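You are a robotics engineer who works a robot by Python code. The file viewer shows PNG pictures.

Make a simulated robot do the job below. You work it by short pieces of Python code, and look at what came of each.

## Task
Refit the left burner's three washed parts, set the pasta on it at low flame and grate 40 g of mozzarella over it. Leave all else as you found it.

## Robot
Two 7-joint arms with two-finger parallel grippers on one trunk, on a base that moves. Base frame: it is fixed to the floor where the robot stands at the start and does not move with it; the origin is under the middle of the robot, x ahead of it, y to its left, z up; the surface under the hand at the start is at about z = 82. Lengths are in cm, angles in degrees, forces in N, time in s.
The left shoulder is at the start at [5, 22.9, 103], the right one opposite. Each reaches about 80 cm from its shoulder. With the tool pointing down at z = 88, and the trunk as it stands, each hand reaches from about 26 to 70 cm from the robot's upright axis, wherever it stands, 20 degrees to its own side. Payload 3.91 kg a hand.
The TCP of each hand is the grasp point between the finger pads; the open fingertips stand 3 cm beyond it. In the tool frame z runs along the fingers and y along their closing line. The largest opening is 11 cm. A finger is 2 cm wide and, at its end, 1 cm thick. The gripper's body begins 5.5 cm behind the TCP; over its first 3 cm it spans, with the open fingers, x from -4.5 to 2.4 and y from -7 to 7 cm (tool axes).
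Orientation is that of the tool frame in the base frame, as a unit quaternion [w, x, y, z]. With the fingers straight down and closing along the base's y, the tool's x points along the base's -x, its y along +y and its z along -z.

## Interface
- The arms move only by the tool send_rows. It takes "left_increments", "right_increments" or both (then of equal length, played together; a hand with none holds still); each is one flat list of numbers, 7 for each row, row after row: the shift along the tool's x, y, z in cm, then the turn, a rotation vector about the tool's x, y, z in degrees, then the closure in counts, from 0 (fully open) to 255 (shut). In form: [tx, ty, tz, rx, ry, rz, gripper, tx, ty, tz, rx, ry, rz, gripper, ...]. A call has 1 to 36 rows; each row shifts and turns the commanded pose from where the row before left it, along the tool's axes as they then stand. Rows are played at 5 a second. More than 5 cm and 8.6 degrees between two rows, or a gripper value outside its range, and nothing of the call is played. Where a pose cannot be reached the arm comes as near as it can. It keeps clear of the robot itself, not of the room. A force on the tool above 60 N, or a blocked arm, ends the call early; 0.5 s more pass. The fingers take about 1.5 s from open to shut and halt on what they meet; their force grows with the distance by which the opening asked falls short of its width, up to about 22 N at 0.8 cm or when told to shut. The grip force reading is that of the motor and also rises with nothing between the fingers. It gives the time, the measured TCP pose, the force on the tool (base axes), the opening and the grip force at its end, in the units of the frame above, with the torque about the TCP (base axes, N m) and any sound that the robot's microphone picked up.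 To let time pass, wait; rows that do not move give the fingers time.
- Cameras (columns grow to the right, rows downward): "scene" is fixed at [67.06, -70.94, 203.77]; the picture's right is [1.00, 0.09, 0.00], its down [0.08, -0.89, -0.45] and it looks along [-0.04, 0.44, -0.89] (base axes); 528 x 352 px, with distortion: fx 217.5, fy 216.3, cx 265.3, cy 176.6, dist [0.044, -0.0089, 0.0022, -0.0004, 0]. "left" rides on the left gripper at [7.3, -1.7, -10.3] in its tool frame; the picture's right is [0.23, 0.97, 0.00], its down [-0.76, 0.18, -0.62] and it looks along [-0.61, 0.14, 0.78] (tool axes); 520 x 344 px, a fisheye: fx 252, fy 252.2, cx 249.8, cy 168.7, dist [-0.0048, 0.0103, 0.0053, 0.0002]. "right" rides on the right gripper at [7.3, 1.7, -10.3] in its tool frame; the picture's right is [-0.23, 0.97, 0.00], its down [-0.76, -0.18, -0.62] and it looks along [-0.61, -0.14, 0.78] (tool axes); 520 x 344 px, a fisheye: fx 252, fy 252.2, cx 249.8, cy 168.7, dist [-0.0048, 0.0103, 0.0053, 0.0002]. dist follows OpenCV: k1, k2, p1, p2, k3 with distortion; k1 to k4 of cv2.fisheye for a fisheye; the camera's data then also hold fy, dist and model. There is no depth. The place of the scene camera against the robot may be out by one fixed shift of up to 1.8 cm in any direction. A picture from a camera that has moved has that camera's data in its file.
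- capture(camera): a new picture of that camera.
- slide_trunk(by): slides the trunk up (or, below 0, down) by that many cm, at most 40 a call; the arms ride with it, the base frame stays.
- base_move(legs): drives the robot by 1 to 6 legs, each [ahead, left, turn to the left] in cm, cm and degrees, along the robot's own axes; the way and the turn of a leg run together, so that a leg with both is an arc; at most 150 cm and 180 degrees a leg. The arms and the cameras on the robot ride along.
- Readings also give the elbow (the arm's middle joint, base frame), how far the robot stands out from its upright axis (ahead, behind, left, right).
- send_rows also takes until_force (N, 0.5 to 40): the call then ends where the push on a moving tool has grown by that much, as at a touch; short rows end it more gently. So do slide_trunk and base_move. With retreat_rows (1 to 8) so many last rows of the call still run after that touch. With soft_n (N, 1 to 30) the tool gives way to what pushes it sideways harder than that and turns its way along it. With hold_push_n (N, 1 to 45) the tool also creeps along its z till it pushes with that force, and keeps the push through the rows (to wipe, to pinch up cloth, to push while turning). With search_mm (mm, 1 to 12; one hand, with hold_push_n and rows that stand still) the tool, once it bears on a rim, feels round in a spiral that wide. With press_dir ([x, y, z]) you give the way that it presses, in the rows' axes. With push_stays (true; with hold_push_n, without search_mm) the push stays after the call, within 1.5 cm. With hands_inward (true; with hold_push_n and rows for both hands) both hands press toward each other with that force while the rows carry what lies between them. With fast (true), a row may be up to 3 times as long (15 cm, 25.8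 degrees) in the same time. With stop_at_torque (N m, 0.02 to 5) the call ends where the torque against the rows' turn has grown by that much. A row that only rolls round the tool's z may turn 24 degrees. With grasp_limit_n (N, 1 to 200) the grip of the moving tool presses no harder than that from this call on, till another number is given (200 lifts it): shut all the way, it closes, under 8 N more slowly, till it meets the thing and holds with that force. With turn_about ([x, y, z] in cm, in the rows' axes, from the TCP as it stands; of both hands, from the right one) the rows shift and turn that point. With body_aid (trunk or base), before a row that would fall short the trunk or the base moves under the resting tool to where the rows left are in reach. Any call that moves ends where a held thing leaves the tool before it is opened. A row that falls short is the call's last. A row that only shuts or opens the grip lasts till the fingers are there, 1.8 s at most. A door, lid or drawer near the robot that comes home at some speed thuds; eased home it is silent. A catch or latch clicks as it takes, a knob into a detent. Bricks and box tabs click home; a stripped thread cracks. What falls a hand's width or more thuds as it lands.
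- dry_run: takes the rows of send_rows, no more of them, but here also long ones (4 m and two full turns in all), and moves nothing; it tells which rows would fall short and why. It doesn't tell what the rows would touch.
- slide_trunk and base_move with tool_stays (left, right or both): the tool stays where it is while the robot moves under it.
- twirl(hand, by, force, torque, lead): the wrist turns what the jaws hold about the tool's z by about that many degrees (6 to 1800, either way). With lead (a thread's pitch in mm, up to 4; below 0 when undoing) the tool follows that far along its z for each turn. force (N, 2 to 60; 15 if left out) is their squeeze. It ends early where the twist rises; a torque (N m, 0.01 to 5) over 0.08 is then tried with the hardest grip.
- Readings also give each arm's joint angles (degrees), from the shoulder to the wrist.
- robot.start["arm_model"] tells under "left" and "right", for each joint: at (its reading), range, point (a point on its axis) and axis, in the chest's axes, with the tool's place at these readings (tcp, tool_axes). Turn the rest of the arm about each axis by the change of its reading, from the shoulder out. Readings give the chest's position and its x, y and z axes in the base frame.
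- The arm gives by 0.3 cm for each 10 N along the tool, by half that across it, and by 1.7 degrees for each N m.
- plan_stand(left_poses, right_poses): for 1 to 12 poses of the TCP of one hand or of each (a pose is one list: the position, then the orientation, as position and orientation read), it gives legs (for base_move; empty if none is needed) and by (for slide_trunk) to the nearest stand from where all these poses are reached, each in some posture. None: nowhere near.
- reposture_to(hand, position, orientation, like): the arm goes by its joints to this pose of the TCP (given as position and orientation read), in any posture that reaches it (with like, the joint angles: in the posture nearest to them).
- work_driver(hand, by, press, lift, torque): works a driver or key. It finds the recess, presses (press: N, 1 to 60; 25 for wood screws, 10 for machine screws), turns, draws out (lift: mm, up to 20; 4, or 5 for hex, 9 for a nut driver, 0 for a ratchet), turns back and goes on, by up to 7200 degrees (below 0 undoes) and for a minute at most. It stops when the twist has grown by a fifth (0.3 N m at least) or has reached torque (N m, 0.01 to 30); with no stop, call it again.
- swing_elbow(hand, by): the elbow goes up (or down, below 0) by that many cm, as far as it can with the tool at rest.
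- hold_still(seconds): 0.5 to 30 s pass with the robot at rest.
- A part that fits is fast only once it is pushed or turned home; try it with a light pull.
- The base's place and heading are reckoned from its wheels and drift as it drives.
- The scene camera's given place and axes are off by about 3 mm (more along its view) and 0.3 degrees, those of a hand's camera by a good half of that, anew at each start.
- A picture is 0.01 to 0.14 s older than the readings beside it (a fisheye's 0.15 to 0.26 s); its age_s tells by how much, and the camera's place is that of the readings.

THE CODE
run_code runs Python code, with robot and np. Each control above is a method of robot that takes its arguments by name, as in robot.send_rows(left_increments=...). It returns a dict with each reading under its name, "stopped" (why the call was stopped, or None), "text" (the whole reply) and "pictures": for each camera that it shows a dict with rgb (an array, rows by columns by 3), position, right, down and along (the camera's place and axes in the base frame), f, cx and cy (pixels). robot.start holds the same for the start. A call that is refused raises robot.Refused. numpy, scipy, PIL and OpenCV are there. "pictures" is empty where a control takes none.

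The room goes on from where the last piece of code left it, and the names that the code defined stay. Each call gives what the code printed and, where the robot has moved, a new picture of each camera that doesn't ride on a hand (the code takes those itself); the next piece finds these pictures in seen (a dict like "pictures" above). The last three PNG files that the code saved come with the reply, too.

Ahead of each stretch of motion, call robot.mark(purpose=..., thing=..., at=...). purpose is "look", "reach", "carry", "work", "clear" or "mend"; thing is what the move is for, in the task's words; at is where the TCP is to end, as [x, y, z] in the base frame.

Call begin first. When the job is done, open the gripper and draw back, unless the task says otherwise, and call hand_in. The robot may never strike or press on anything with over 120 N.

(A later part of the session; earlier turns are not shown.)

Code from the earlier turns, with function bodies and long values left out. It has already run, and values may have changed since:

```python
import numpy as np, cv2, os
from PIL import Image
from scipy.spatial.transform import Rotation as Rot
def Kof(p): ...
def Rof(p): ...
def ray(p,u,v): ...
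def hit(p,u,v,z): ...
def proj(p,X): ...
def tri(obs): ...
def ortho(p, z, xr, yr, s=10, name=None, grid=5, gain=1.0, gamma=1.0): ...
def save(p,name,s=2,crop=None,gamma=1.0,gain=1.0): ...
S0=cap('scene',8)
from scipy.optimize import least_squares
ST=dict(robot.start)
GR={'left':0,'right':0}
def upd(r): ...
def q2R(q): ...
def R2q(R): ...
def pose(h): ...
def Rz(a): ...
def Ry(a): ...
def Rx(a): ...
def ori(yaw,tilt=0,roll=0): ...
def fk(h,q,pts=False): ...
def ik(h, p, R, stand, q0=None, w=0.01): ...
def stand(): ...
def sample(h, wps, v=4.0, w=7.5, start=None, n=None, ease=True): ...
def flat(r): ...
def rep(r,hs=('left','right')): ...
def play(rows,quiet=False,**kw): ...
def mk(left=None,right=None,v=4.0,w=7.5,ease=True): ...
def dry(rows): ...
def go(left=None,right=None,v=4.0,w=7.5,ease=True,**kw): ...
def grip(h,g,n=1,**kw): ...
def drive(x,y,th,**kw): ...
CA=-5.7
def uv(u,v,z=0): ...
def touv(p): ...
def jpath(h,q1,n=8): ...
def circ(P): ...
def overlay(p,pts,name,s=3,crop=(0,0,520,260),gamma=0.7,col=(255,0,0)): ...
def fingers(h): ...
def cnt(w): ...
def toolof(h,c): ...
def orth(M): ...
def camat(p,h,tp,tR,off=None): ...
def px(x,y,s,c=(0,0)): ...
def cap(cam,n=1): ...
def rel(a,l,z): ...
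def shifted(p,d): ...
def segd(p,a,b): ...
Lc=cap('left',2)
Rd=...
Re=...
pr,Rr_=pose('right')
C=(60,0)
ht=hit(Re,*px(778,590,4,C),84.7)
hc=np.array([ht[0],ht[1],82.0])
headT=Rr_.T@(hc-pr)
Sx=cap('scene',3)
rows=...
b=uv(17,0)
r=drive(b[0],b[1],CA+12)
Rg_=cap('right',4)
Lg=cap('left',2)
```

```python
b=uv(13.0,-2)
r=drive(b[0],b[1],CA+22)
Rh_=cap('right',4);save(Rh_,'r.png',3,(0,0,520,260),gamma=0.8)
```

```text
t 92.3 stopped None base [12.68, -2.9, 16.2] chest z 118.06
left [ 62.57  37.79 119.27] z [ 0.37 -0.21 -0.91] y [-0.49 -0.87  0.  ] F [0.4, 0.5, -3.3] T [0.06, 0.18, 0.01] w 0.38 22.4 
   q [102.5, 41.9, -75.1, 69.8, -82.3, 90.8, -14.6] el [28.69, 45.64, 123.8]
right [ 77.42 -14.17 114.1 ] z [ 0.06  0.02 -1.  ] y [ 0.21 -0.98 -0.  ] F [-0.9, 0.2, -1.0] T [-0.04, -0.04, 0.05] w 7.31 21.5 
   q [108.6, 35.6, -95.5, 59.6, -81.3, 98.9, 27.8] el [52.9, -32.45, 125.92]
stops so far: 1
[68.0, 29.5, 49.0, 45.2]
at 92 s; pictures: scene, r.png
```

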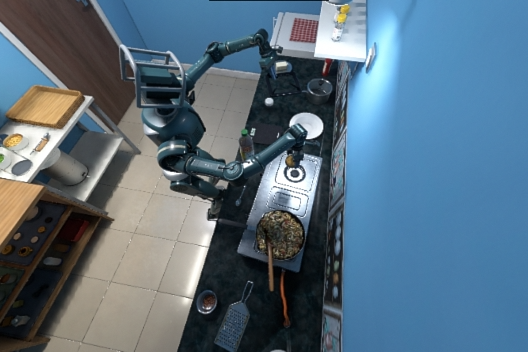

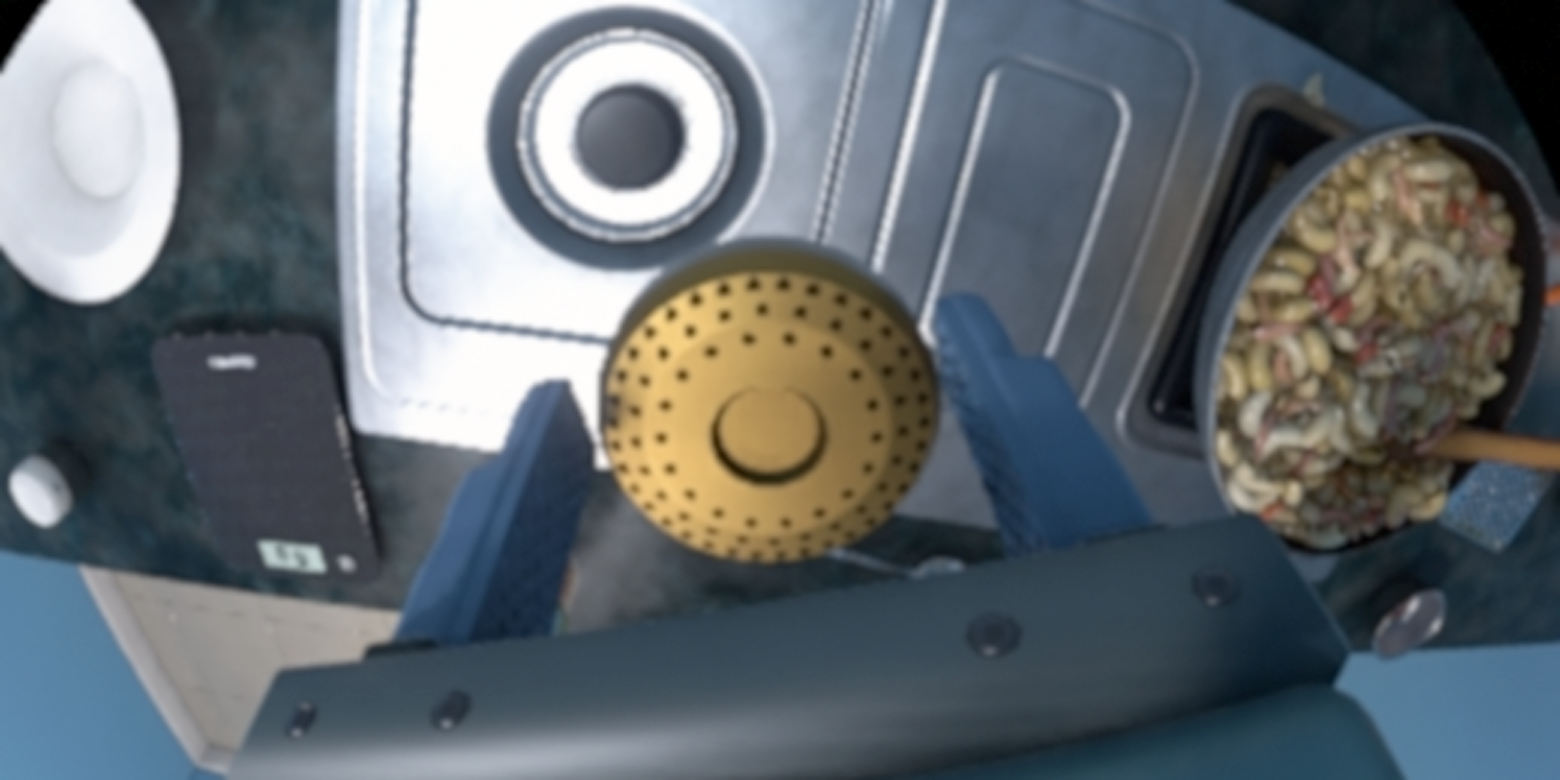

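```python
A=[(747,457),(805,456),(860,473),(903,506),(927,548),(932,593),(918,635),(889,671),(850,698),(803,711),(752,712),(706,699),(665,673),(636,640),(621,597),(626,551),(649,510),(692,476)]
B=[(748,338),(790,338),(826,351),(856,374),(873,405),(877,437),(868,468),(848,493),(819,513),(786,523),(750,523),(718,513),(689,493),(670,468),(660,437),(665,405),(681,375),(712,351)]
PA=np.array([hit(Re,*px(u,v,4,(60,0)),84.55) for u,v in A]);print(circ(PA))
PT=(PA-Re['tcp'])@Re['Rt'];cT=PT.mean(0);print(cT)
cam0=camat(Rh_,'right',np.zeros(3),np.eye(3));ob=np.array([px(u,v,3) for u,v in B])
s=least_squares(lambda x:(proj(cam0,(PT-cT)@Rot.from_rotvec(x[3:]).as_matrix().T+cT+x[:3])-ob).ravel(),np.zeros(6));print(s.x[:3],np.degrees(s.x[3:]),np.abs(s.fun).max())
hx=s.x
w1=circ([hit(Rh_,*px(u,v,3),89.9) for u,v in[(484,135),(630,0),(776,135),(630,272),(527,40),(735,40),(527,232),(730,232)]]);print('well',w1)
for z in(88.5,89,89.5):print('ring rim',z,circ([hit(Rh_,*px(u,v,3),z) for u,v in[(516,137),(627,27),(740,137),(627,245)]]))
print('boss',circ([hit(Rh_,*px(u,v,3),89.3) for u,v in[(580,138),(626,92),(673,138),(626,186)]]))
r=upd(robot.hold_still(seconds=0.5));rep(r)
```

```text
(array([ 78.9 , -73.58]), np.float64(2.147484447371119), np.float64(0.018078791225551782))
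[-0.46 -0.05  1.21]
[-0.48  0.03  0.99] [-0.23 -3.16  0.25] 0.38413740014738096
well (array([79.93, -7.95]), np.float64(6.642398619178438), np.float64(0.16854433809061575))
ring rim 88.5 (array([79.79, -7.7 ]), np.float64(5.403399272728683), np.float64(0.0017326372062944628))
ring rim 89 (array([79.85, -7.79]), np.float64(5.329136348676985), np.float64(0.0017088242881539983))
ring rim 89.5 (array([79.91, -7.88]), np.float64(5.254873424625027), np.float64(0.0016850113701174507))
boss (array([79.82, -7.87]), np.float64(2.227487787645794), np.float64(0.04381257884683798))
t 92.8 stopped None base [12.67, -2.88, 16.2] chest z 118.09
left [ 62.63  37.65 119.34] z [ 0.37 -0.21 -0.91] y [-0.49 -0.87  0.  ] F [-0.5, 1.1, -3.7] T [0.1, 0.17, -0.02] w 0.38 22.0 
   q [102.5, 41.8, -75.1, 69.8, -82.4, 90.9, -14.6] el [28.8, 45.77, 123.96]
right [ 77.53 -14.3  113.96] z [ 0.06  0.02 -1.  ] y [ 0.21 -0.98 -0.  ] F [0.8, -0.1, -2.2] T [-0.04, -0.02, 0.02] w 7.31 21.3 
   q [108.5, 35.6, -95.4, 59.6, -81.3, 98.9, 27.8] el [53.06, -31.96, 126.3]
stops so far: 1
at 93 s; pictures: scene
```

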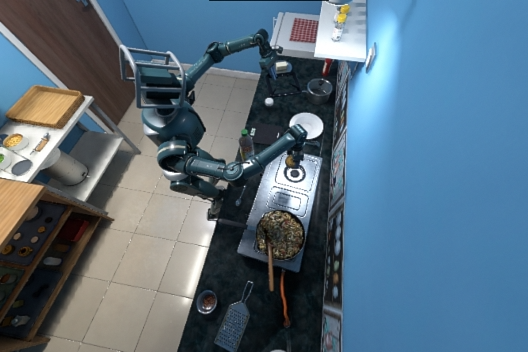

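```python
ST['right_position']=Rh_['tcp'];ST['right_orientation']=R2q(Rh_['Rt'])
ax=Rot.from_rotvec(hx[3:]).as_matrix()[:,2];headT=cT+hx[:3]+2.55*ax;print(headT)
BC=np.array([79.87,-7.9,89.9]);Rq=ori(14,3.2);print(Rq@ax)
pp=np.r_[BC[:2],91.3]-Rq@headT
robot.mark(purpose='carry',thing="burner's brass head",at=flat(pp-[0,0,2.5]))
rows=mk(right=[(pp+[-0.3,-0.8,6],Rq),(pp,Rq)],v=2.8)
r=dry(rows)
if 'fall short' not in r['text']:
    r=play(rows)
    Ri=cap('right',4);save(Ri,'r.png',5,(110,0,410,230),gamma=0.8)
```

```text
[-1.08 -0.01  4.75]
[ 0. -0. -1.]
10 rows: every row is in reach
t 95.2 stopped None base [12.67, -2.88, 16.2] chest z 118.14
right [80.79 -8.16 95.96] z [ 0.05  0.02 -1.  ] y [ 0.24 -0.97 -0.  ] F [-0.6, -0.2, -1.1] T [-0.03, -0.01, -0.03] w 7.31 21.4 
   q [90.0, 23.8, -97.8, 46.4, -85.9, 81.2, 24.9] el [54.95, -25.74, 117.63]
right joints allow a turn about the tool's z of: [150.0, -190.0]
stops so far: 1
at 95 s; pictures: scene, r.png
```

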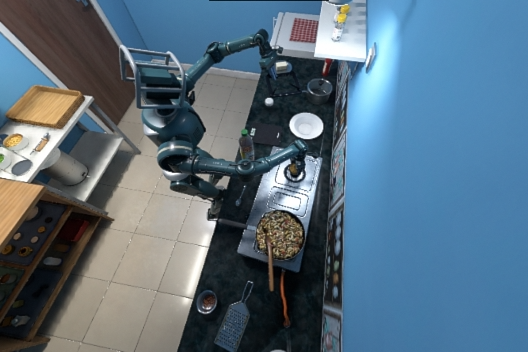

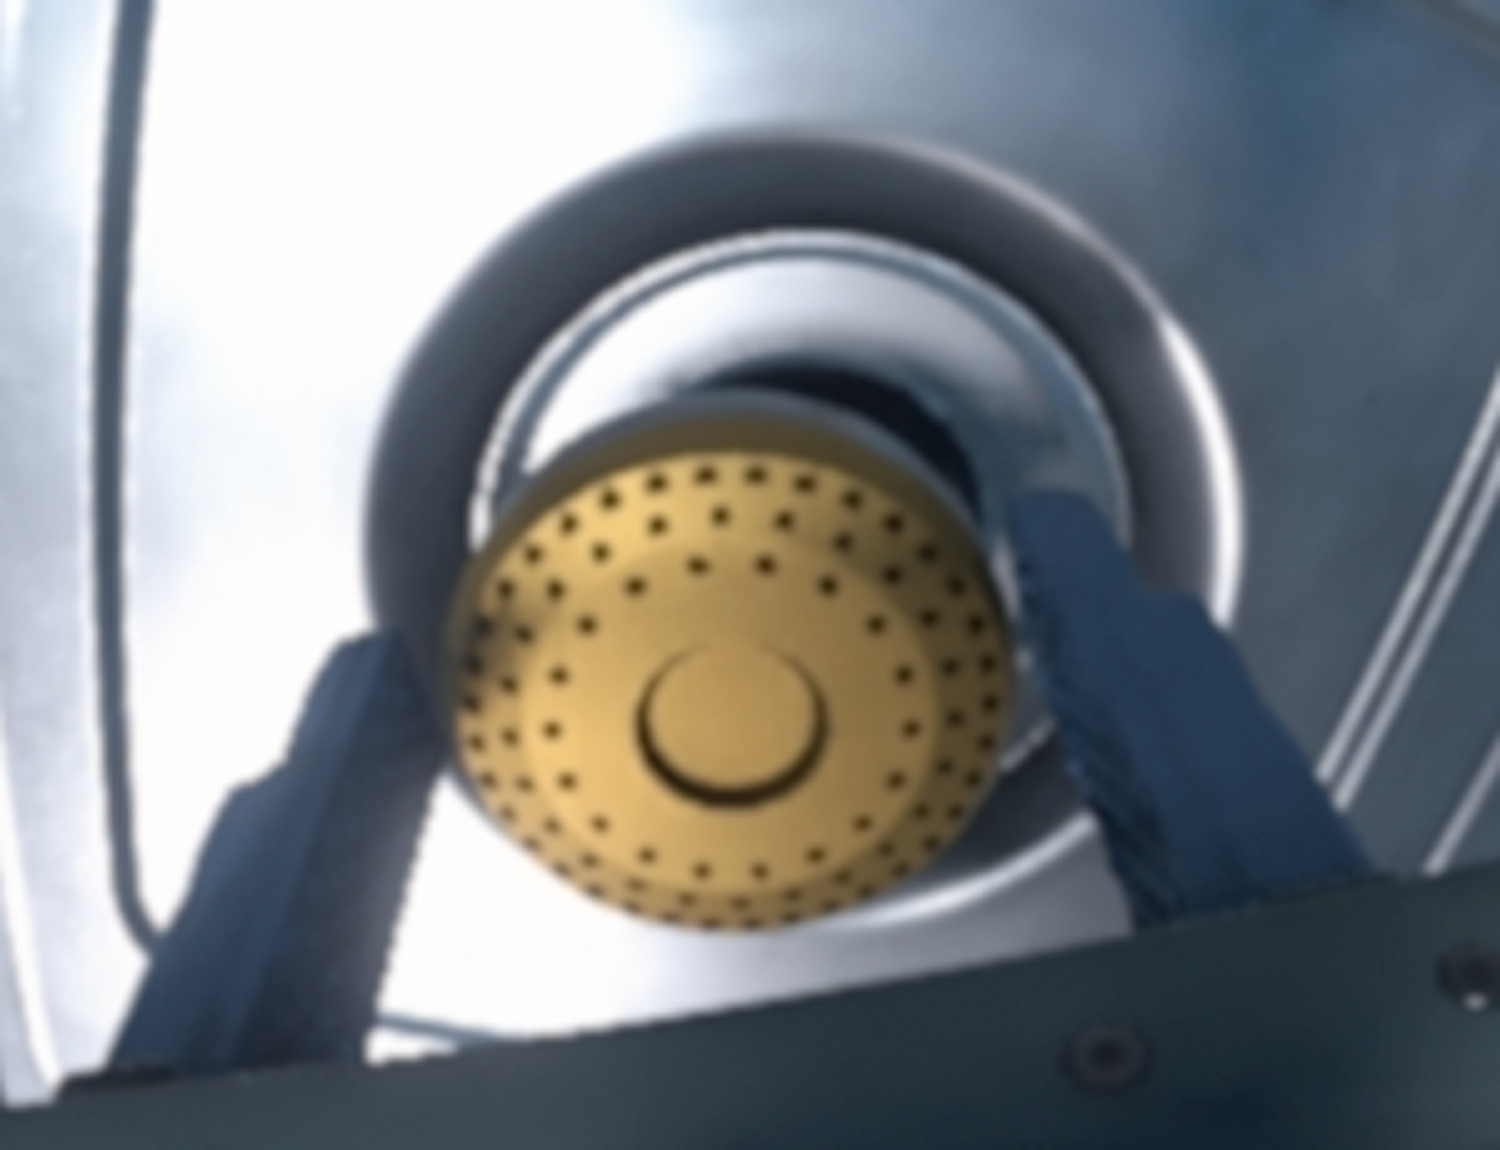

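```python
C=(110,0)
w1=circ([hit(Ri,*px(u,v,5,C),89.9) for u,v in[(356,540),(790,122),(1248,545),(480,250),(1100,235),(1095,825),(900,925)]]);print('well',w1)
w2=circ([hit(Ri,*px(u,v,5,C),89.1) for u,v in[(470,520),(805,228),(1133,520),(570,315),(1040,315),(1030,760)]]);print('ring',w2)
pr,Rr_=pose('right');hb=pr+Rr_@headT;print('head',hb)
print('head from picture',hit(Ri,*px(733,718,5,C),hb[2]+2.7))
```

```text
well (array([80.18, -9.4 ]), np.float64(6.584010368030781), np.float64(0.12692436259994455))
ring (array([80.11, -9.44]), np.float64(5.116448220143684), np.float64(0.0392276447647415))
head [79.96 -8.31 91.19]
head from picture [80.18 -8.32 93.89]
at 95 s; pictures: none, as the robot has not moved
```

```python
c=robot.capture(camera='right')['pictures']['right'];print(c['age_s'],c['position'],Ri['position'],np.abs(c['rgb'].astype(float)-Ri['rgb']).mean())
r=upd(robot.hold_still(seconds=0.5))
Rj=cap('right',4);print(Rj['position'],Rj['tcp'],np.abs(Rj['rgb'].astype(float)-Ri['rgb']).mean())
a=ortho(Rj,89.9,(66,92),(-22,6),28,grid=2,gamma=0.9);b=ortho(Rh_,89.9,(66,92),(-22,6),28,grid=2,gamma=0.9)
Image.fromarray(np.hstack([a,b])).save('o1.png')
```

```text
0.222 [ 87.6   -8.21 106.73] [ 87.46  -8.06 106.68] 2.056734496124031
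[ 87.45  -8.05 106.71] [80.73 -8.13 96.02] 3.714749180083482
at 96 s; pictures: scene, o1.png
```

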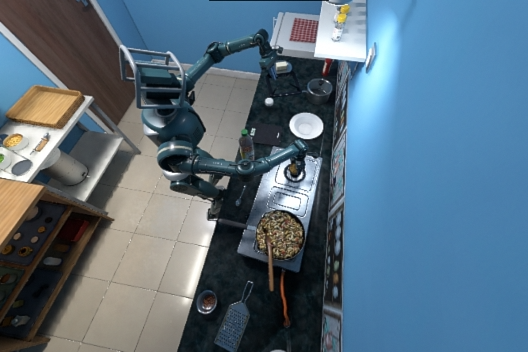

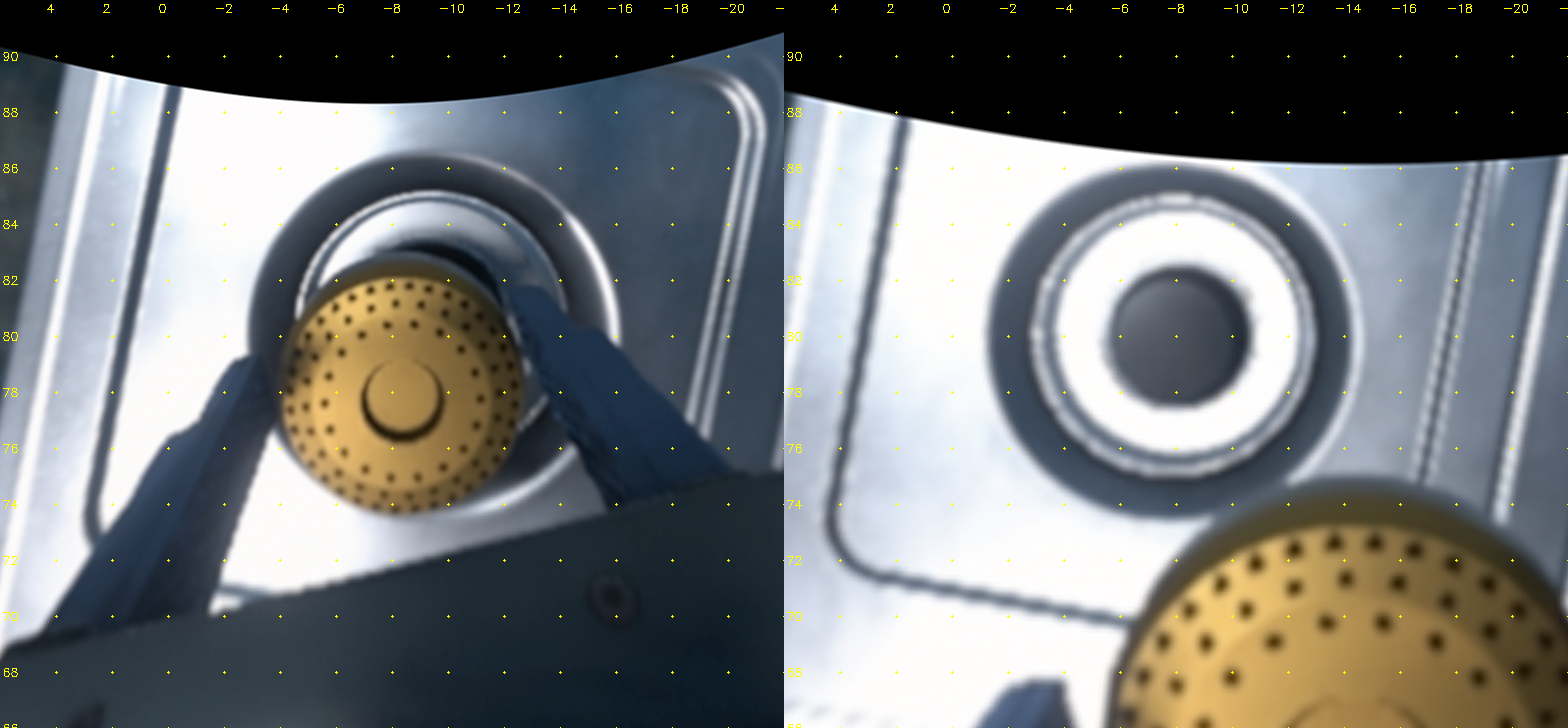

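```python
BC=np.array([80.12,-9.45,89.9]);pr,Rr_=pose('right');hb=pr+Rr_@headT+[0.08,0,0];d=np.r_[BC[:2]-hb[:2],0];print(d)
r=go(right=[(pr+d+[0,0,-0.8],Rq),(pr+d+[0,0,-3.6],Rq)],v=0.45,until_force=3.5)
r=upd(robot.hold_still(seconds=0.5));rep(r,['right'])
Rk=cap('right',4);save(Rk,'r.png',5,(110,0,410,230),gamma=0.8);pr,Rr_=pose('right');print(pr+Rr_@headT)
```

```text
[ 0.09 -1.16  0.  ]
t 98.2 stopped stopped in row 10 (right hand): the force on the tool changed by as much as was asked; the commanded pose now lies on the row's line, as far along as the tool got base [12.67, -2.88, 16.2] chest z 118.13
right [80.95 -9.15 93.97] z [ 0.05  0.   -1.  ] y [ 0.24 -0.97  0.01] F [2.6, -1.1, 0.0] T [-0.08, -0.11, 0.04] w 7.31 21.6 
   q [88.2, 24.5, -98.4, 46.4, -86.8, 79.6, 24.2] el [55.4, -25.89, 116.78]
right joints allow a turn about the tool's z of: [150.0, -190.0]
stops so far: 1
stopped in row 10 (right hand): the force on the tool changed by as much as was asked; the commanded pose now lies on the row's line, as far along as the tool got
t 98.7 stopped None base [12.67, -2.88, 16.2] chest z 118.13
right [80.97 -9.17 93.98] z [ 0.05  0.01 -1.  ] y [ 0.24 -0.97  0.01] F [1.4, -1.2, -1.1] T [-0.08, -0.13, 0.04] w 7.31 21.7 
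   q [88.1, 24.3, -98.2, 45.8, -86.5, 79.8, 23.8] el [54.97, -26.0, 116.7]
stops so far: 1
[80.11 -9.41 89.21]
at 99 s; pictures: scene, r.png
```

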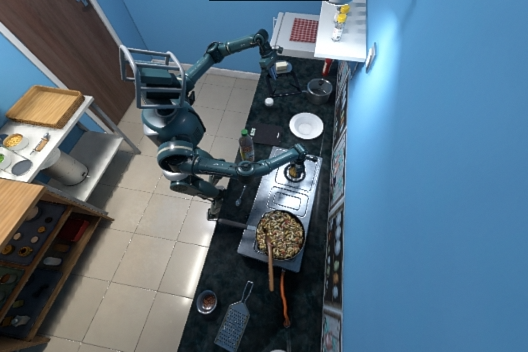

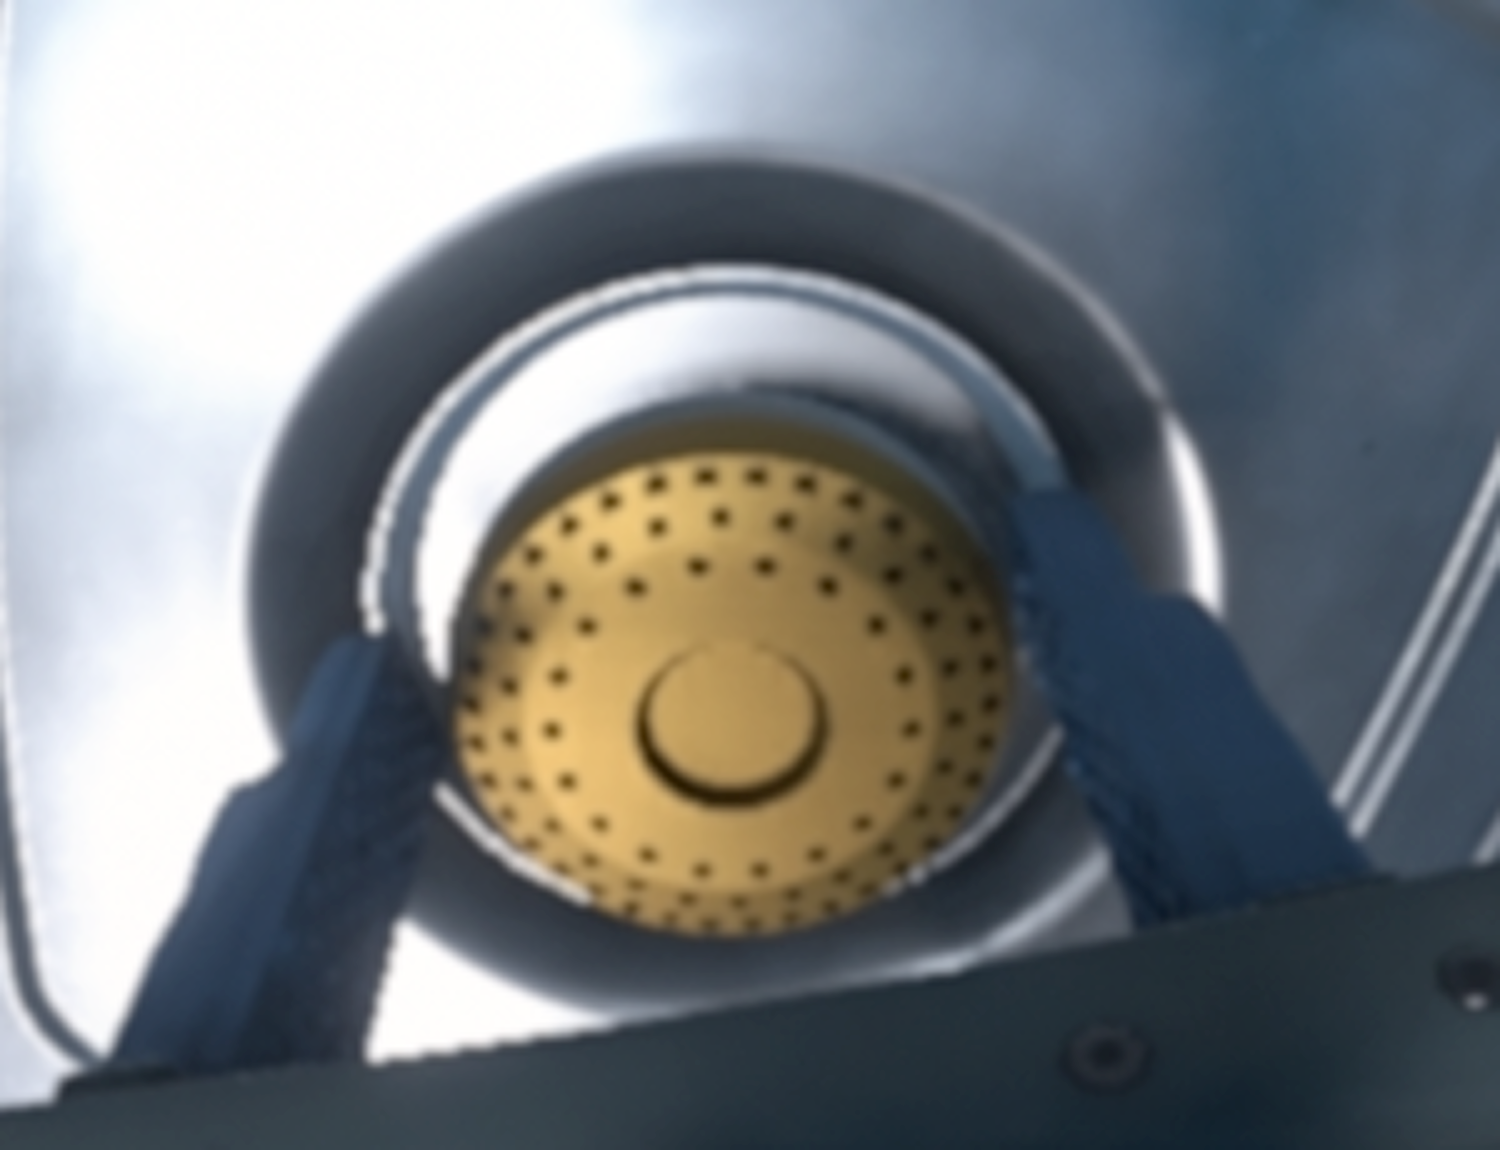

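```python
pr,Rr_=pose('right')
robot.mark(purpose='work',thing="burner's brass head",at=flat(pr-[0,0,1]))
r=go(right=[(pr+[0.08,-0.08,-0.3],None),(pr+[0.08,-0.08,-1.6],None)],v=0.3,until_force=5,soft_n=2,ease=False)
r=upd(robot.hold_still(seconds=0.5));rep(r,['right'])
Rl_=cap('right',4);save(Rl_,'r.png',5,(110,0,410,230),gamma=0.8);pr,Rr_=pose('right');print(pr+Rr_@headT)
```

```text
t 99.7 stopped stopped in row 3 (right hand): the force on the tool changed by as much as was asked; the commanded pose now lies on the row's line, as far along as the tool got base [12.67, -2.88, 16.2] chest z 118.12
right [80.99 -9.16 93.96] z [ 0.05  0.01 -1.  ] y [ 0.24 -0.97  0.01] F [0.2, -0.8, -1.3] T [-0.08, -0.04, 0.02] w 7.31 20.9 
   q [88.1, 24.2, -98.2, 45.6, -86.5, 79.8, 23.7] el [55.17, -25.53, 116.95]
right joints allow a turn about the tool's z of: [150.0, -190.0]
stops so far: 1
stopped in row 3 (right hand): the force on the tool changed by as much as was asked; the commanded pose now lies on the row's line, as far along as the tool got
t 100.2 stopped None base [12.67, -2.88, 16.2] chest z 118.13
right [80.99 -9.16 93.96] z [ 0.05  0.01 -1.  ] y [ 0.24 -0.97  0.01] F [-0.6, -1.3, -1.8] T [-0.03, -0.04, -0.01] w 7.31 21.0 
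   q [88.1, 24.2, -98.2, 45.6, -86.5, 79.8, 23.7] el [55.17, -25.53, 116.95]
stops so far: 1
[80.13 -9.4  89.2 ]
at 100 s; pictures: scene, r.png
```

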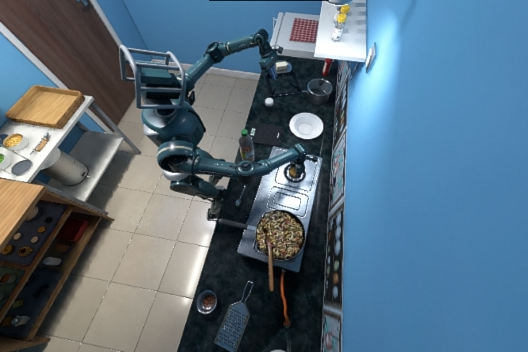

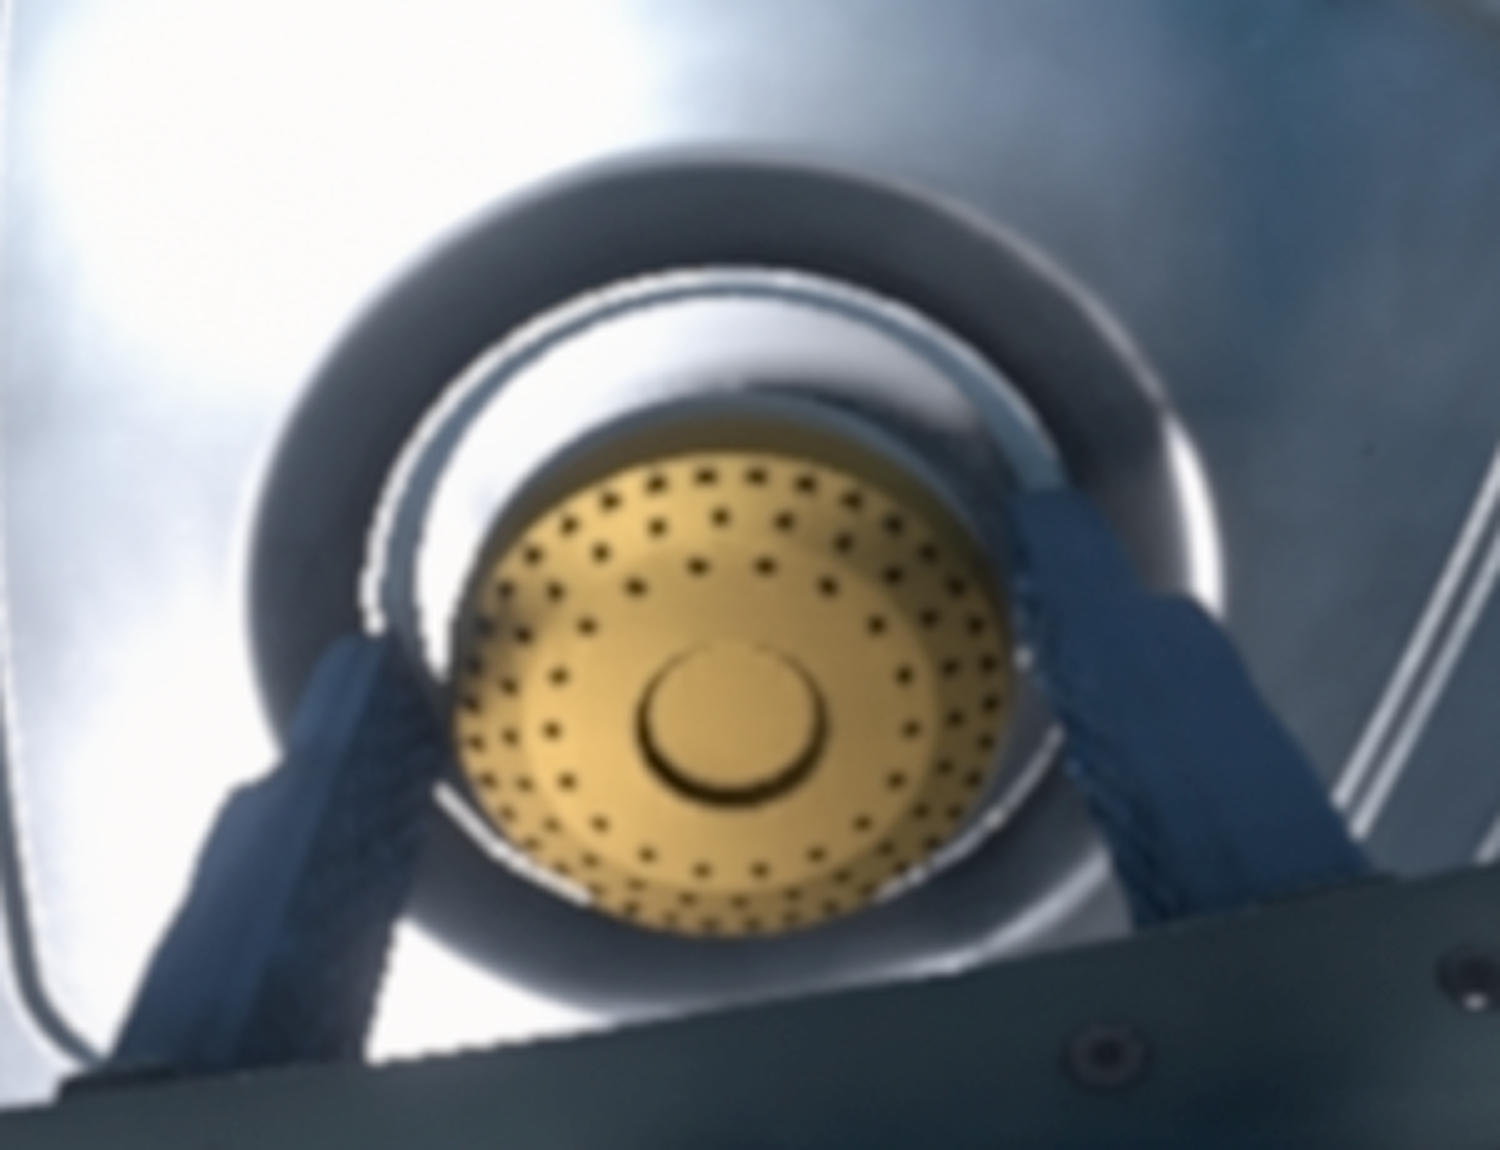

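```python
C=(110,0)
w1=circ([hit(Rl_,*px(u,v,5,C),89.9) for u,v in[(240,590),(715,145),(1226,590),(380,275),(1070,270),(1105,885),(450,965)]]);print('well',w1)
w2=circ([hit(Rl_,*px(u,v,5,C),89.1) for u,v in[(361,590),(735,263),(470,362),(1000,368),(1065,735),(435,795),(580,905),(920,885)]]);print('ring',w2)
Hs=[(698,566),(766,566),(828,585),(877,625),(904,675),(911,728),(896,779),(863,824),(816,854),(760,871),(702,870),(648,854),(600,823),(567,780),(552,729),(558,676),(587,625),(636,586)]
for z in(91.25,91.5,91.75,92): print(z,circ([hit(Rl_,*px(u,v,5,C),z) for u,v in Hs]))
# height of the hole circle on the counter, from the two pictures on the way in
Hd=[(750,341),(790,340),(829,351),(859,376),(878,408),(884,443),(874,477),(855,505),(826,526),(792,537),(755,538),(720,527),(690,505),(668,476),(659,444),(664,411),(681,378),(712,353)]
for z in(84,84.3,84.55,84.8): print(z,circ([hit(Rd,*px(u,v,4,(60,0)),z) for u,v in Hd])[:2],circ([hit(Re,*px(u,v,4,(60,0)),z) for u,v in A])[:2])
```

```text
well (array([79.94, -9.43]), np.float64(6.756363291532468), np.float64(0.06296719203151202))
ring (array([80.  , -9.43]), np.float64(5.165808671169721), np.float64(0.05162646779142843))
91.25 (array([79.84, -9.39]), np.float64(2.2189867297044934), np.float64(0.01884765687982437))
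91.5 (array([79.99, -9.39]), np.float64(2.1776263432357967), np.float64(0.018496349520581212))
91.75 (array([80.13, -9.38]), np.float64(2.1362659567651328), np.float64(0.0181450421582956))
92 (array([80.28, -9.37]), np.float64(2.0949055702936814), np.float64(0.017793734795949145))
84 (array([ 78.63, -73.66]), np.float64(2.2146324188063415)) (array([ 78.53, -73.59]), np.float64(2.250058571739315))
84.3 (array([ 78.77, -73.65]), np.float64(2.178036544294836)) (array([ 78.73, -73.58]), np.float64(2.1941090493573414))
84.55 (array([ 78.89, -73.65]), np.float64(2.1475399822012315)) (array([ 78.9 , -73.58]), np.float64(2.147484447371119))
84.8 (array([ 79.01, -73.65]), np.float64(2.1170434201099333)) (array([ 79.06, -73.57]), np.float64(2.100859845390422))
at 100 s; pictures: none, as the robot has not moved
```

```python
g=GR['right']
r=play({'right':np.array([[0,0,0,0,0,0,g]]*3,float)},hold_push_n=8,search_mm=4)
r=upd(robot.hold_still(seconds=0.5));rep(r,['right'])
Rm=cap('right',4);save(Rm,'r.png',5,(110,0,410,230),gamma=0.8);pr,Rr_=pose('right');print(pr+Rr_@headT)
```

```text
t 108.3 stopped stopped in row 3 (right hand): it sank and bears again, or is held from two sides; the commanded pose is now the measured one base [12.66, -2.89, 16.2] chest z 118.12
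right [80.92 -9.32 94.12] z [ 0.06  0.03 -1.  ] y [ 0.25 -0.97 -0.01] F [1.4, 1.9, 0.0] T [0.12, -0.02, -0.02] w 7.31 21.6 
   q [88.0, 25.6, -97.5, 47.5, -86.7, 78.8, 23.7] el [55.14, -26.65, 116.71]
right joints allow a turn about the tool's z of: [150.0, -190.0]
the right tool went since the first touch: [-0.06, -0.16, 0.1]
stops so far: 1
stopped in row 3 (right hand): it sank and bears again, or is held from two sides; the commanded pose is now the measured one
t 108.8 stopped None base [12.67, -2.88, 16.2] chest z 118.13
right [80.92 -9.31 94.12] z [ 0.06  0.03 -1.  ] y [ 0.25 -0.97 -0.01] F [0.4, 1.4, -0.7] T [0.14, -0.03, -0.03] w 7.31 21.8 
   q [88.0, 25.7, -97.6, 47.6, -86.7, 78.8, 23.6] el [55.14, -26.65, 116.71]
stops so far: 1
[80.21 -9.46 89.26]
at 109 s; pictures: scene, r.png
```

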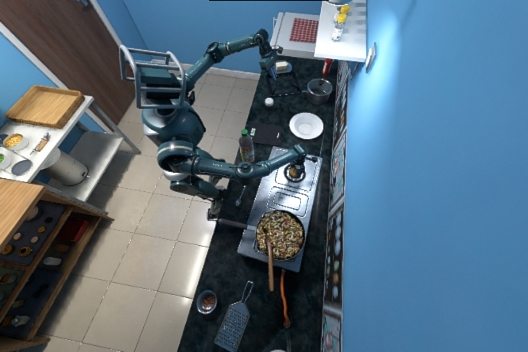

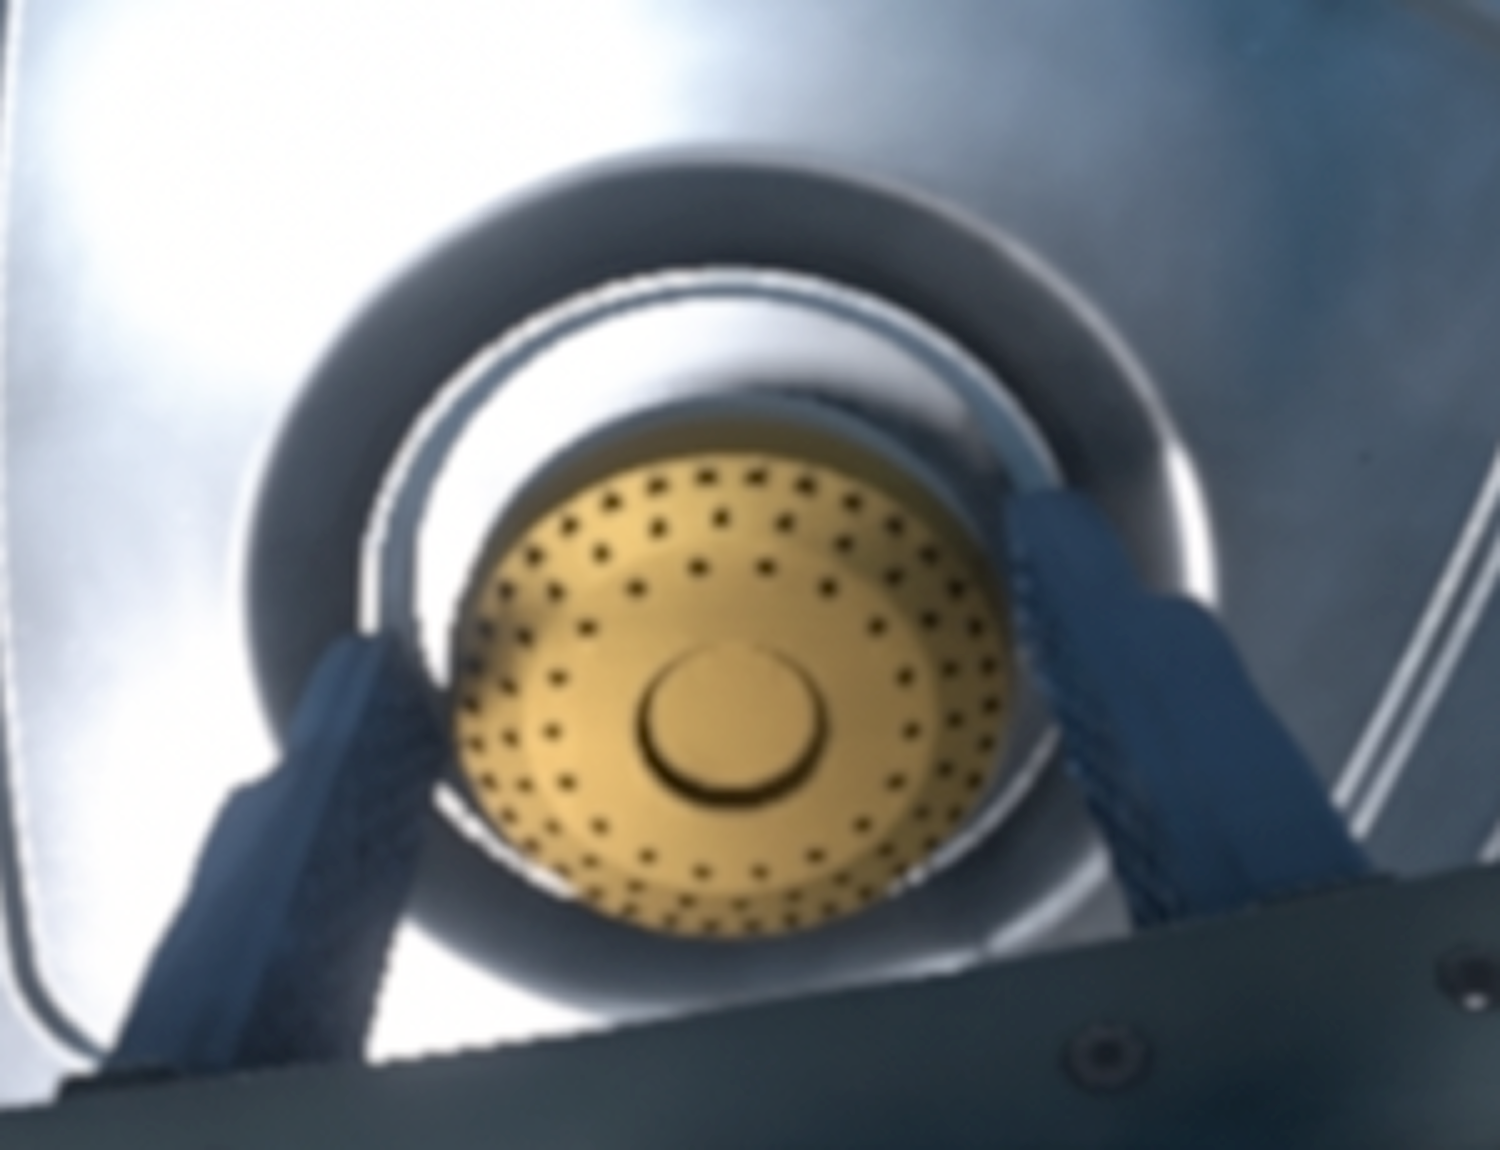

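```python
pr,Rr_=pose('right');cr=rel(47,-30,112)
robot.mark(purpose='clear',thing="burner's brass head",at=flat(cr))
r=grip('right',cnt(8.8),quiet=True)
Rn=cap('right',3);save(Rn,'r0.png',4,(110,0,410,230),gamma=0.8)
r=go(right=[(pr+[0,0,4],None),(pr+[-5,-3,12],ori(16,18)),(cr,ori(22,42))],v=3.5)
r=upd(robot.hold_still(seconds=0.5))
Ro=cap('right',5);save(Ro,'r.png',3,(0,0,520,260),gamma=0.7)
```

```text
t 111.9 stopped None base [12.67, -2.88, 16.2] chest z 118.14
right [ 66.43 -18.14 112.  ] z [ 0.62  0.25 -0.74] y [ 0.38 -0.93 -0.  ] F [-0.5, 0.5, -0.3] T [0.02, 0.0, 0.02] w 8.78 0.0 
   q [105.7, 75.9, -90.6, 125.5, -108.5, 69.8, 47.6] el [40.82, -49.31, 120.54]
right joints allow a turn about the tool's z of: [120.0, -220.0]
stops so far: 1
at 112 s; pictures: scene, r0.png, r.png
```

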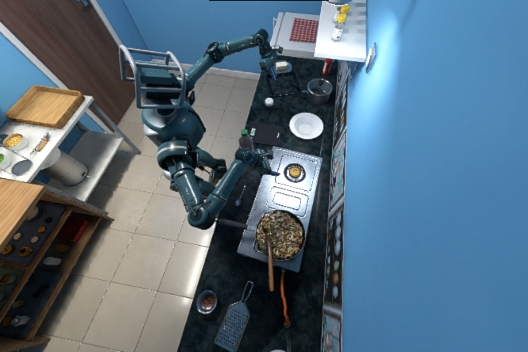

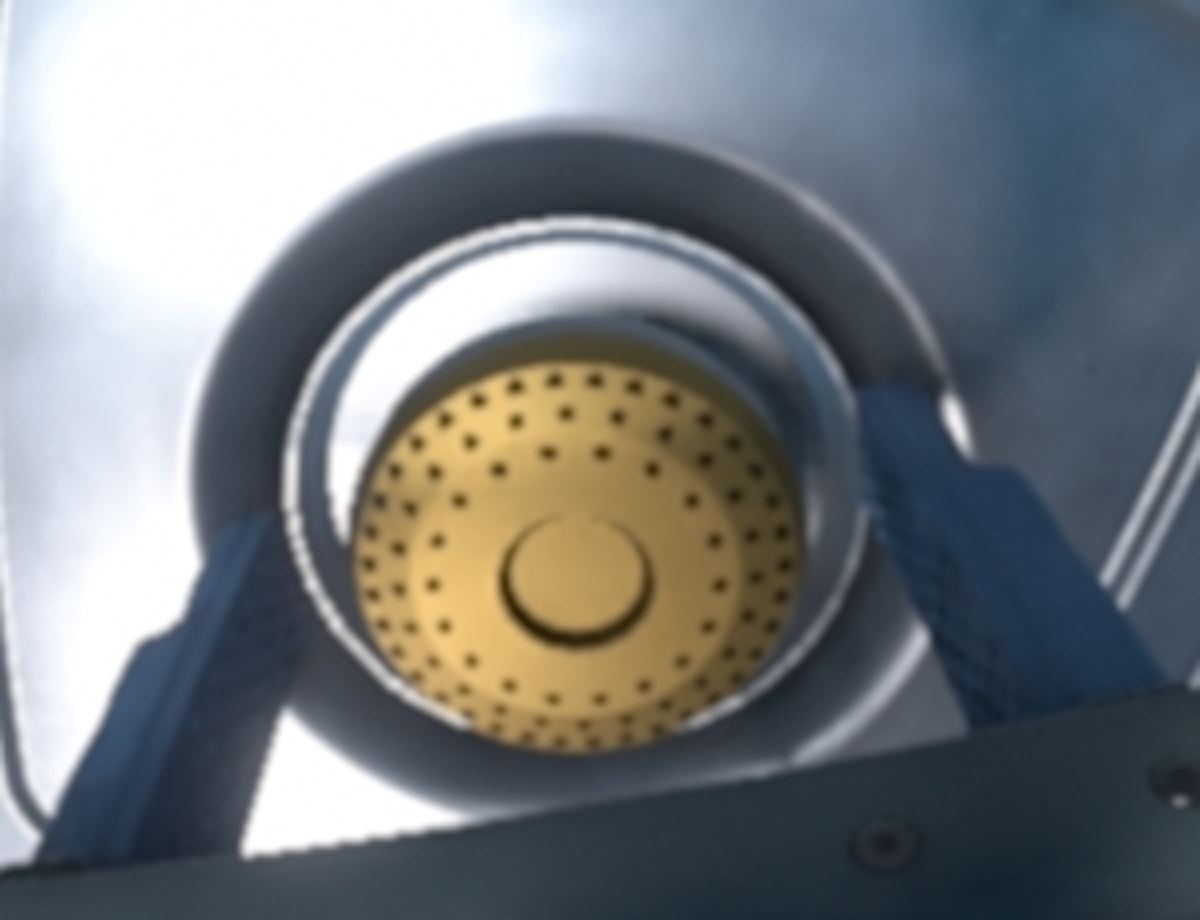

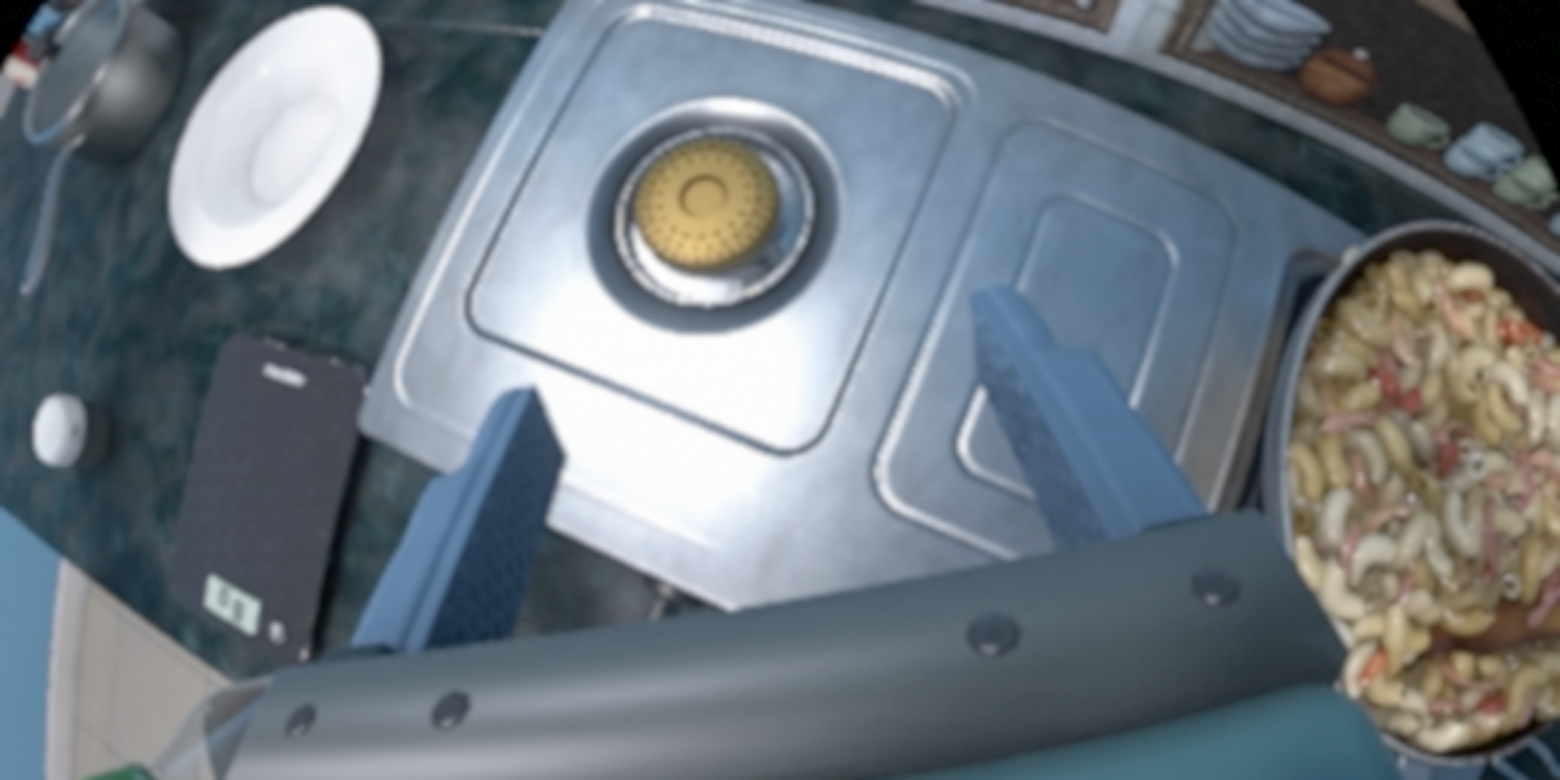

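```python
print('top',tri([(Rn,*px(576,574,4,(110,0))),(Ro,*px(703,196,3))]))
Hn=[(548,453),(602,453),(652,469),(692,500),(714,541),(720,585),(708,627),(682,661),(644,686),(600,699),(553,698),(510,686),(471,661),(444,625),(433,584),(437,540),(459,500),(498,469)]
ob=np.array([px(u,v,4,(110,0)) for u,v in Hn]);P0=PA-PA.mean(0)
s=least_squares(lambda x:(proj(Rn,P0@Rot.from_rotvec(x[3:]).as_matrix().T+x[:3])-ob).ravel(),[80,-9.4,91.7,0,0,0]);print(s.x[:3],np.degrees(s.x[3:]),np.abs(s.fun).max())
print('well',circ([hit(Ro,*px(u,v,3),89.9) for u,v in[(585,215),(722,95),(845,210),(700,336),(625,135),(810,130),(805,295),(620,305)]]))
ortho(Ro,89.8,(62,96),(-26,8),30,'o1.png',grid=2,gamma=1.2)
ortho(Rh_,89.8,(62,96),(-52,-18),30,'o2.png',grid=2,gamma=0.6)
```

```text
top (array([80.1 , -9.48, 91.55]), [array([ 1.5, -0.5]), array([-0.7,  0.1])])
[80.04 -9.39 91.81] [-0.44  0.09  1.38] 0.5232442733995697
well (array([80.26, -9.55]), np.float64(6.768937489420251), np.float64(0.14116854119154354))
at 112 s; pictures: o1.png, o2.png
```

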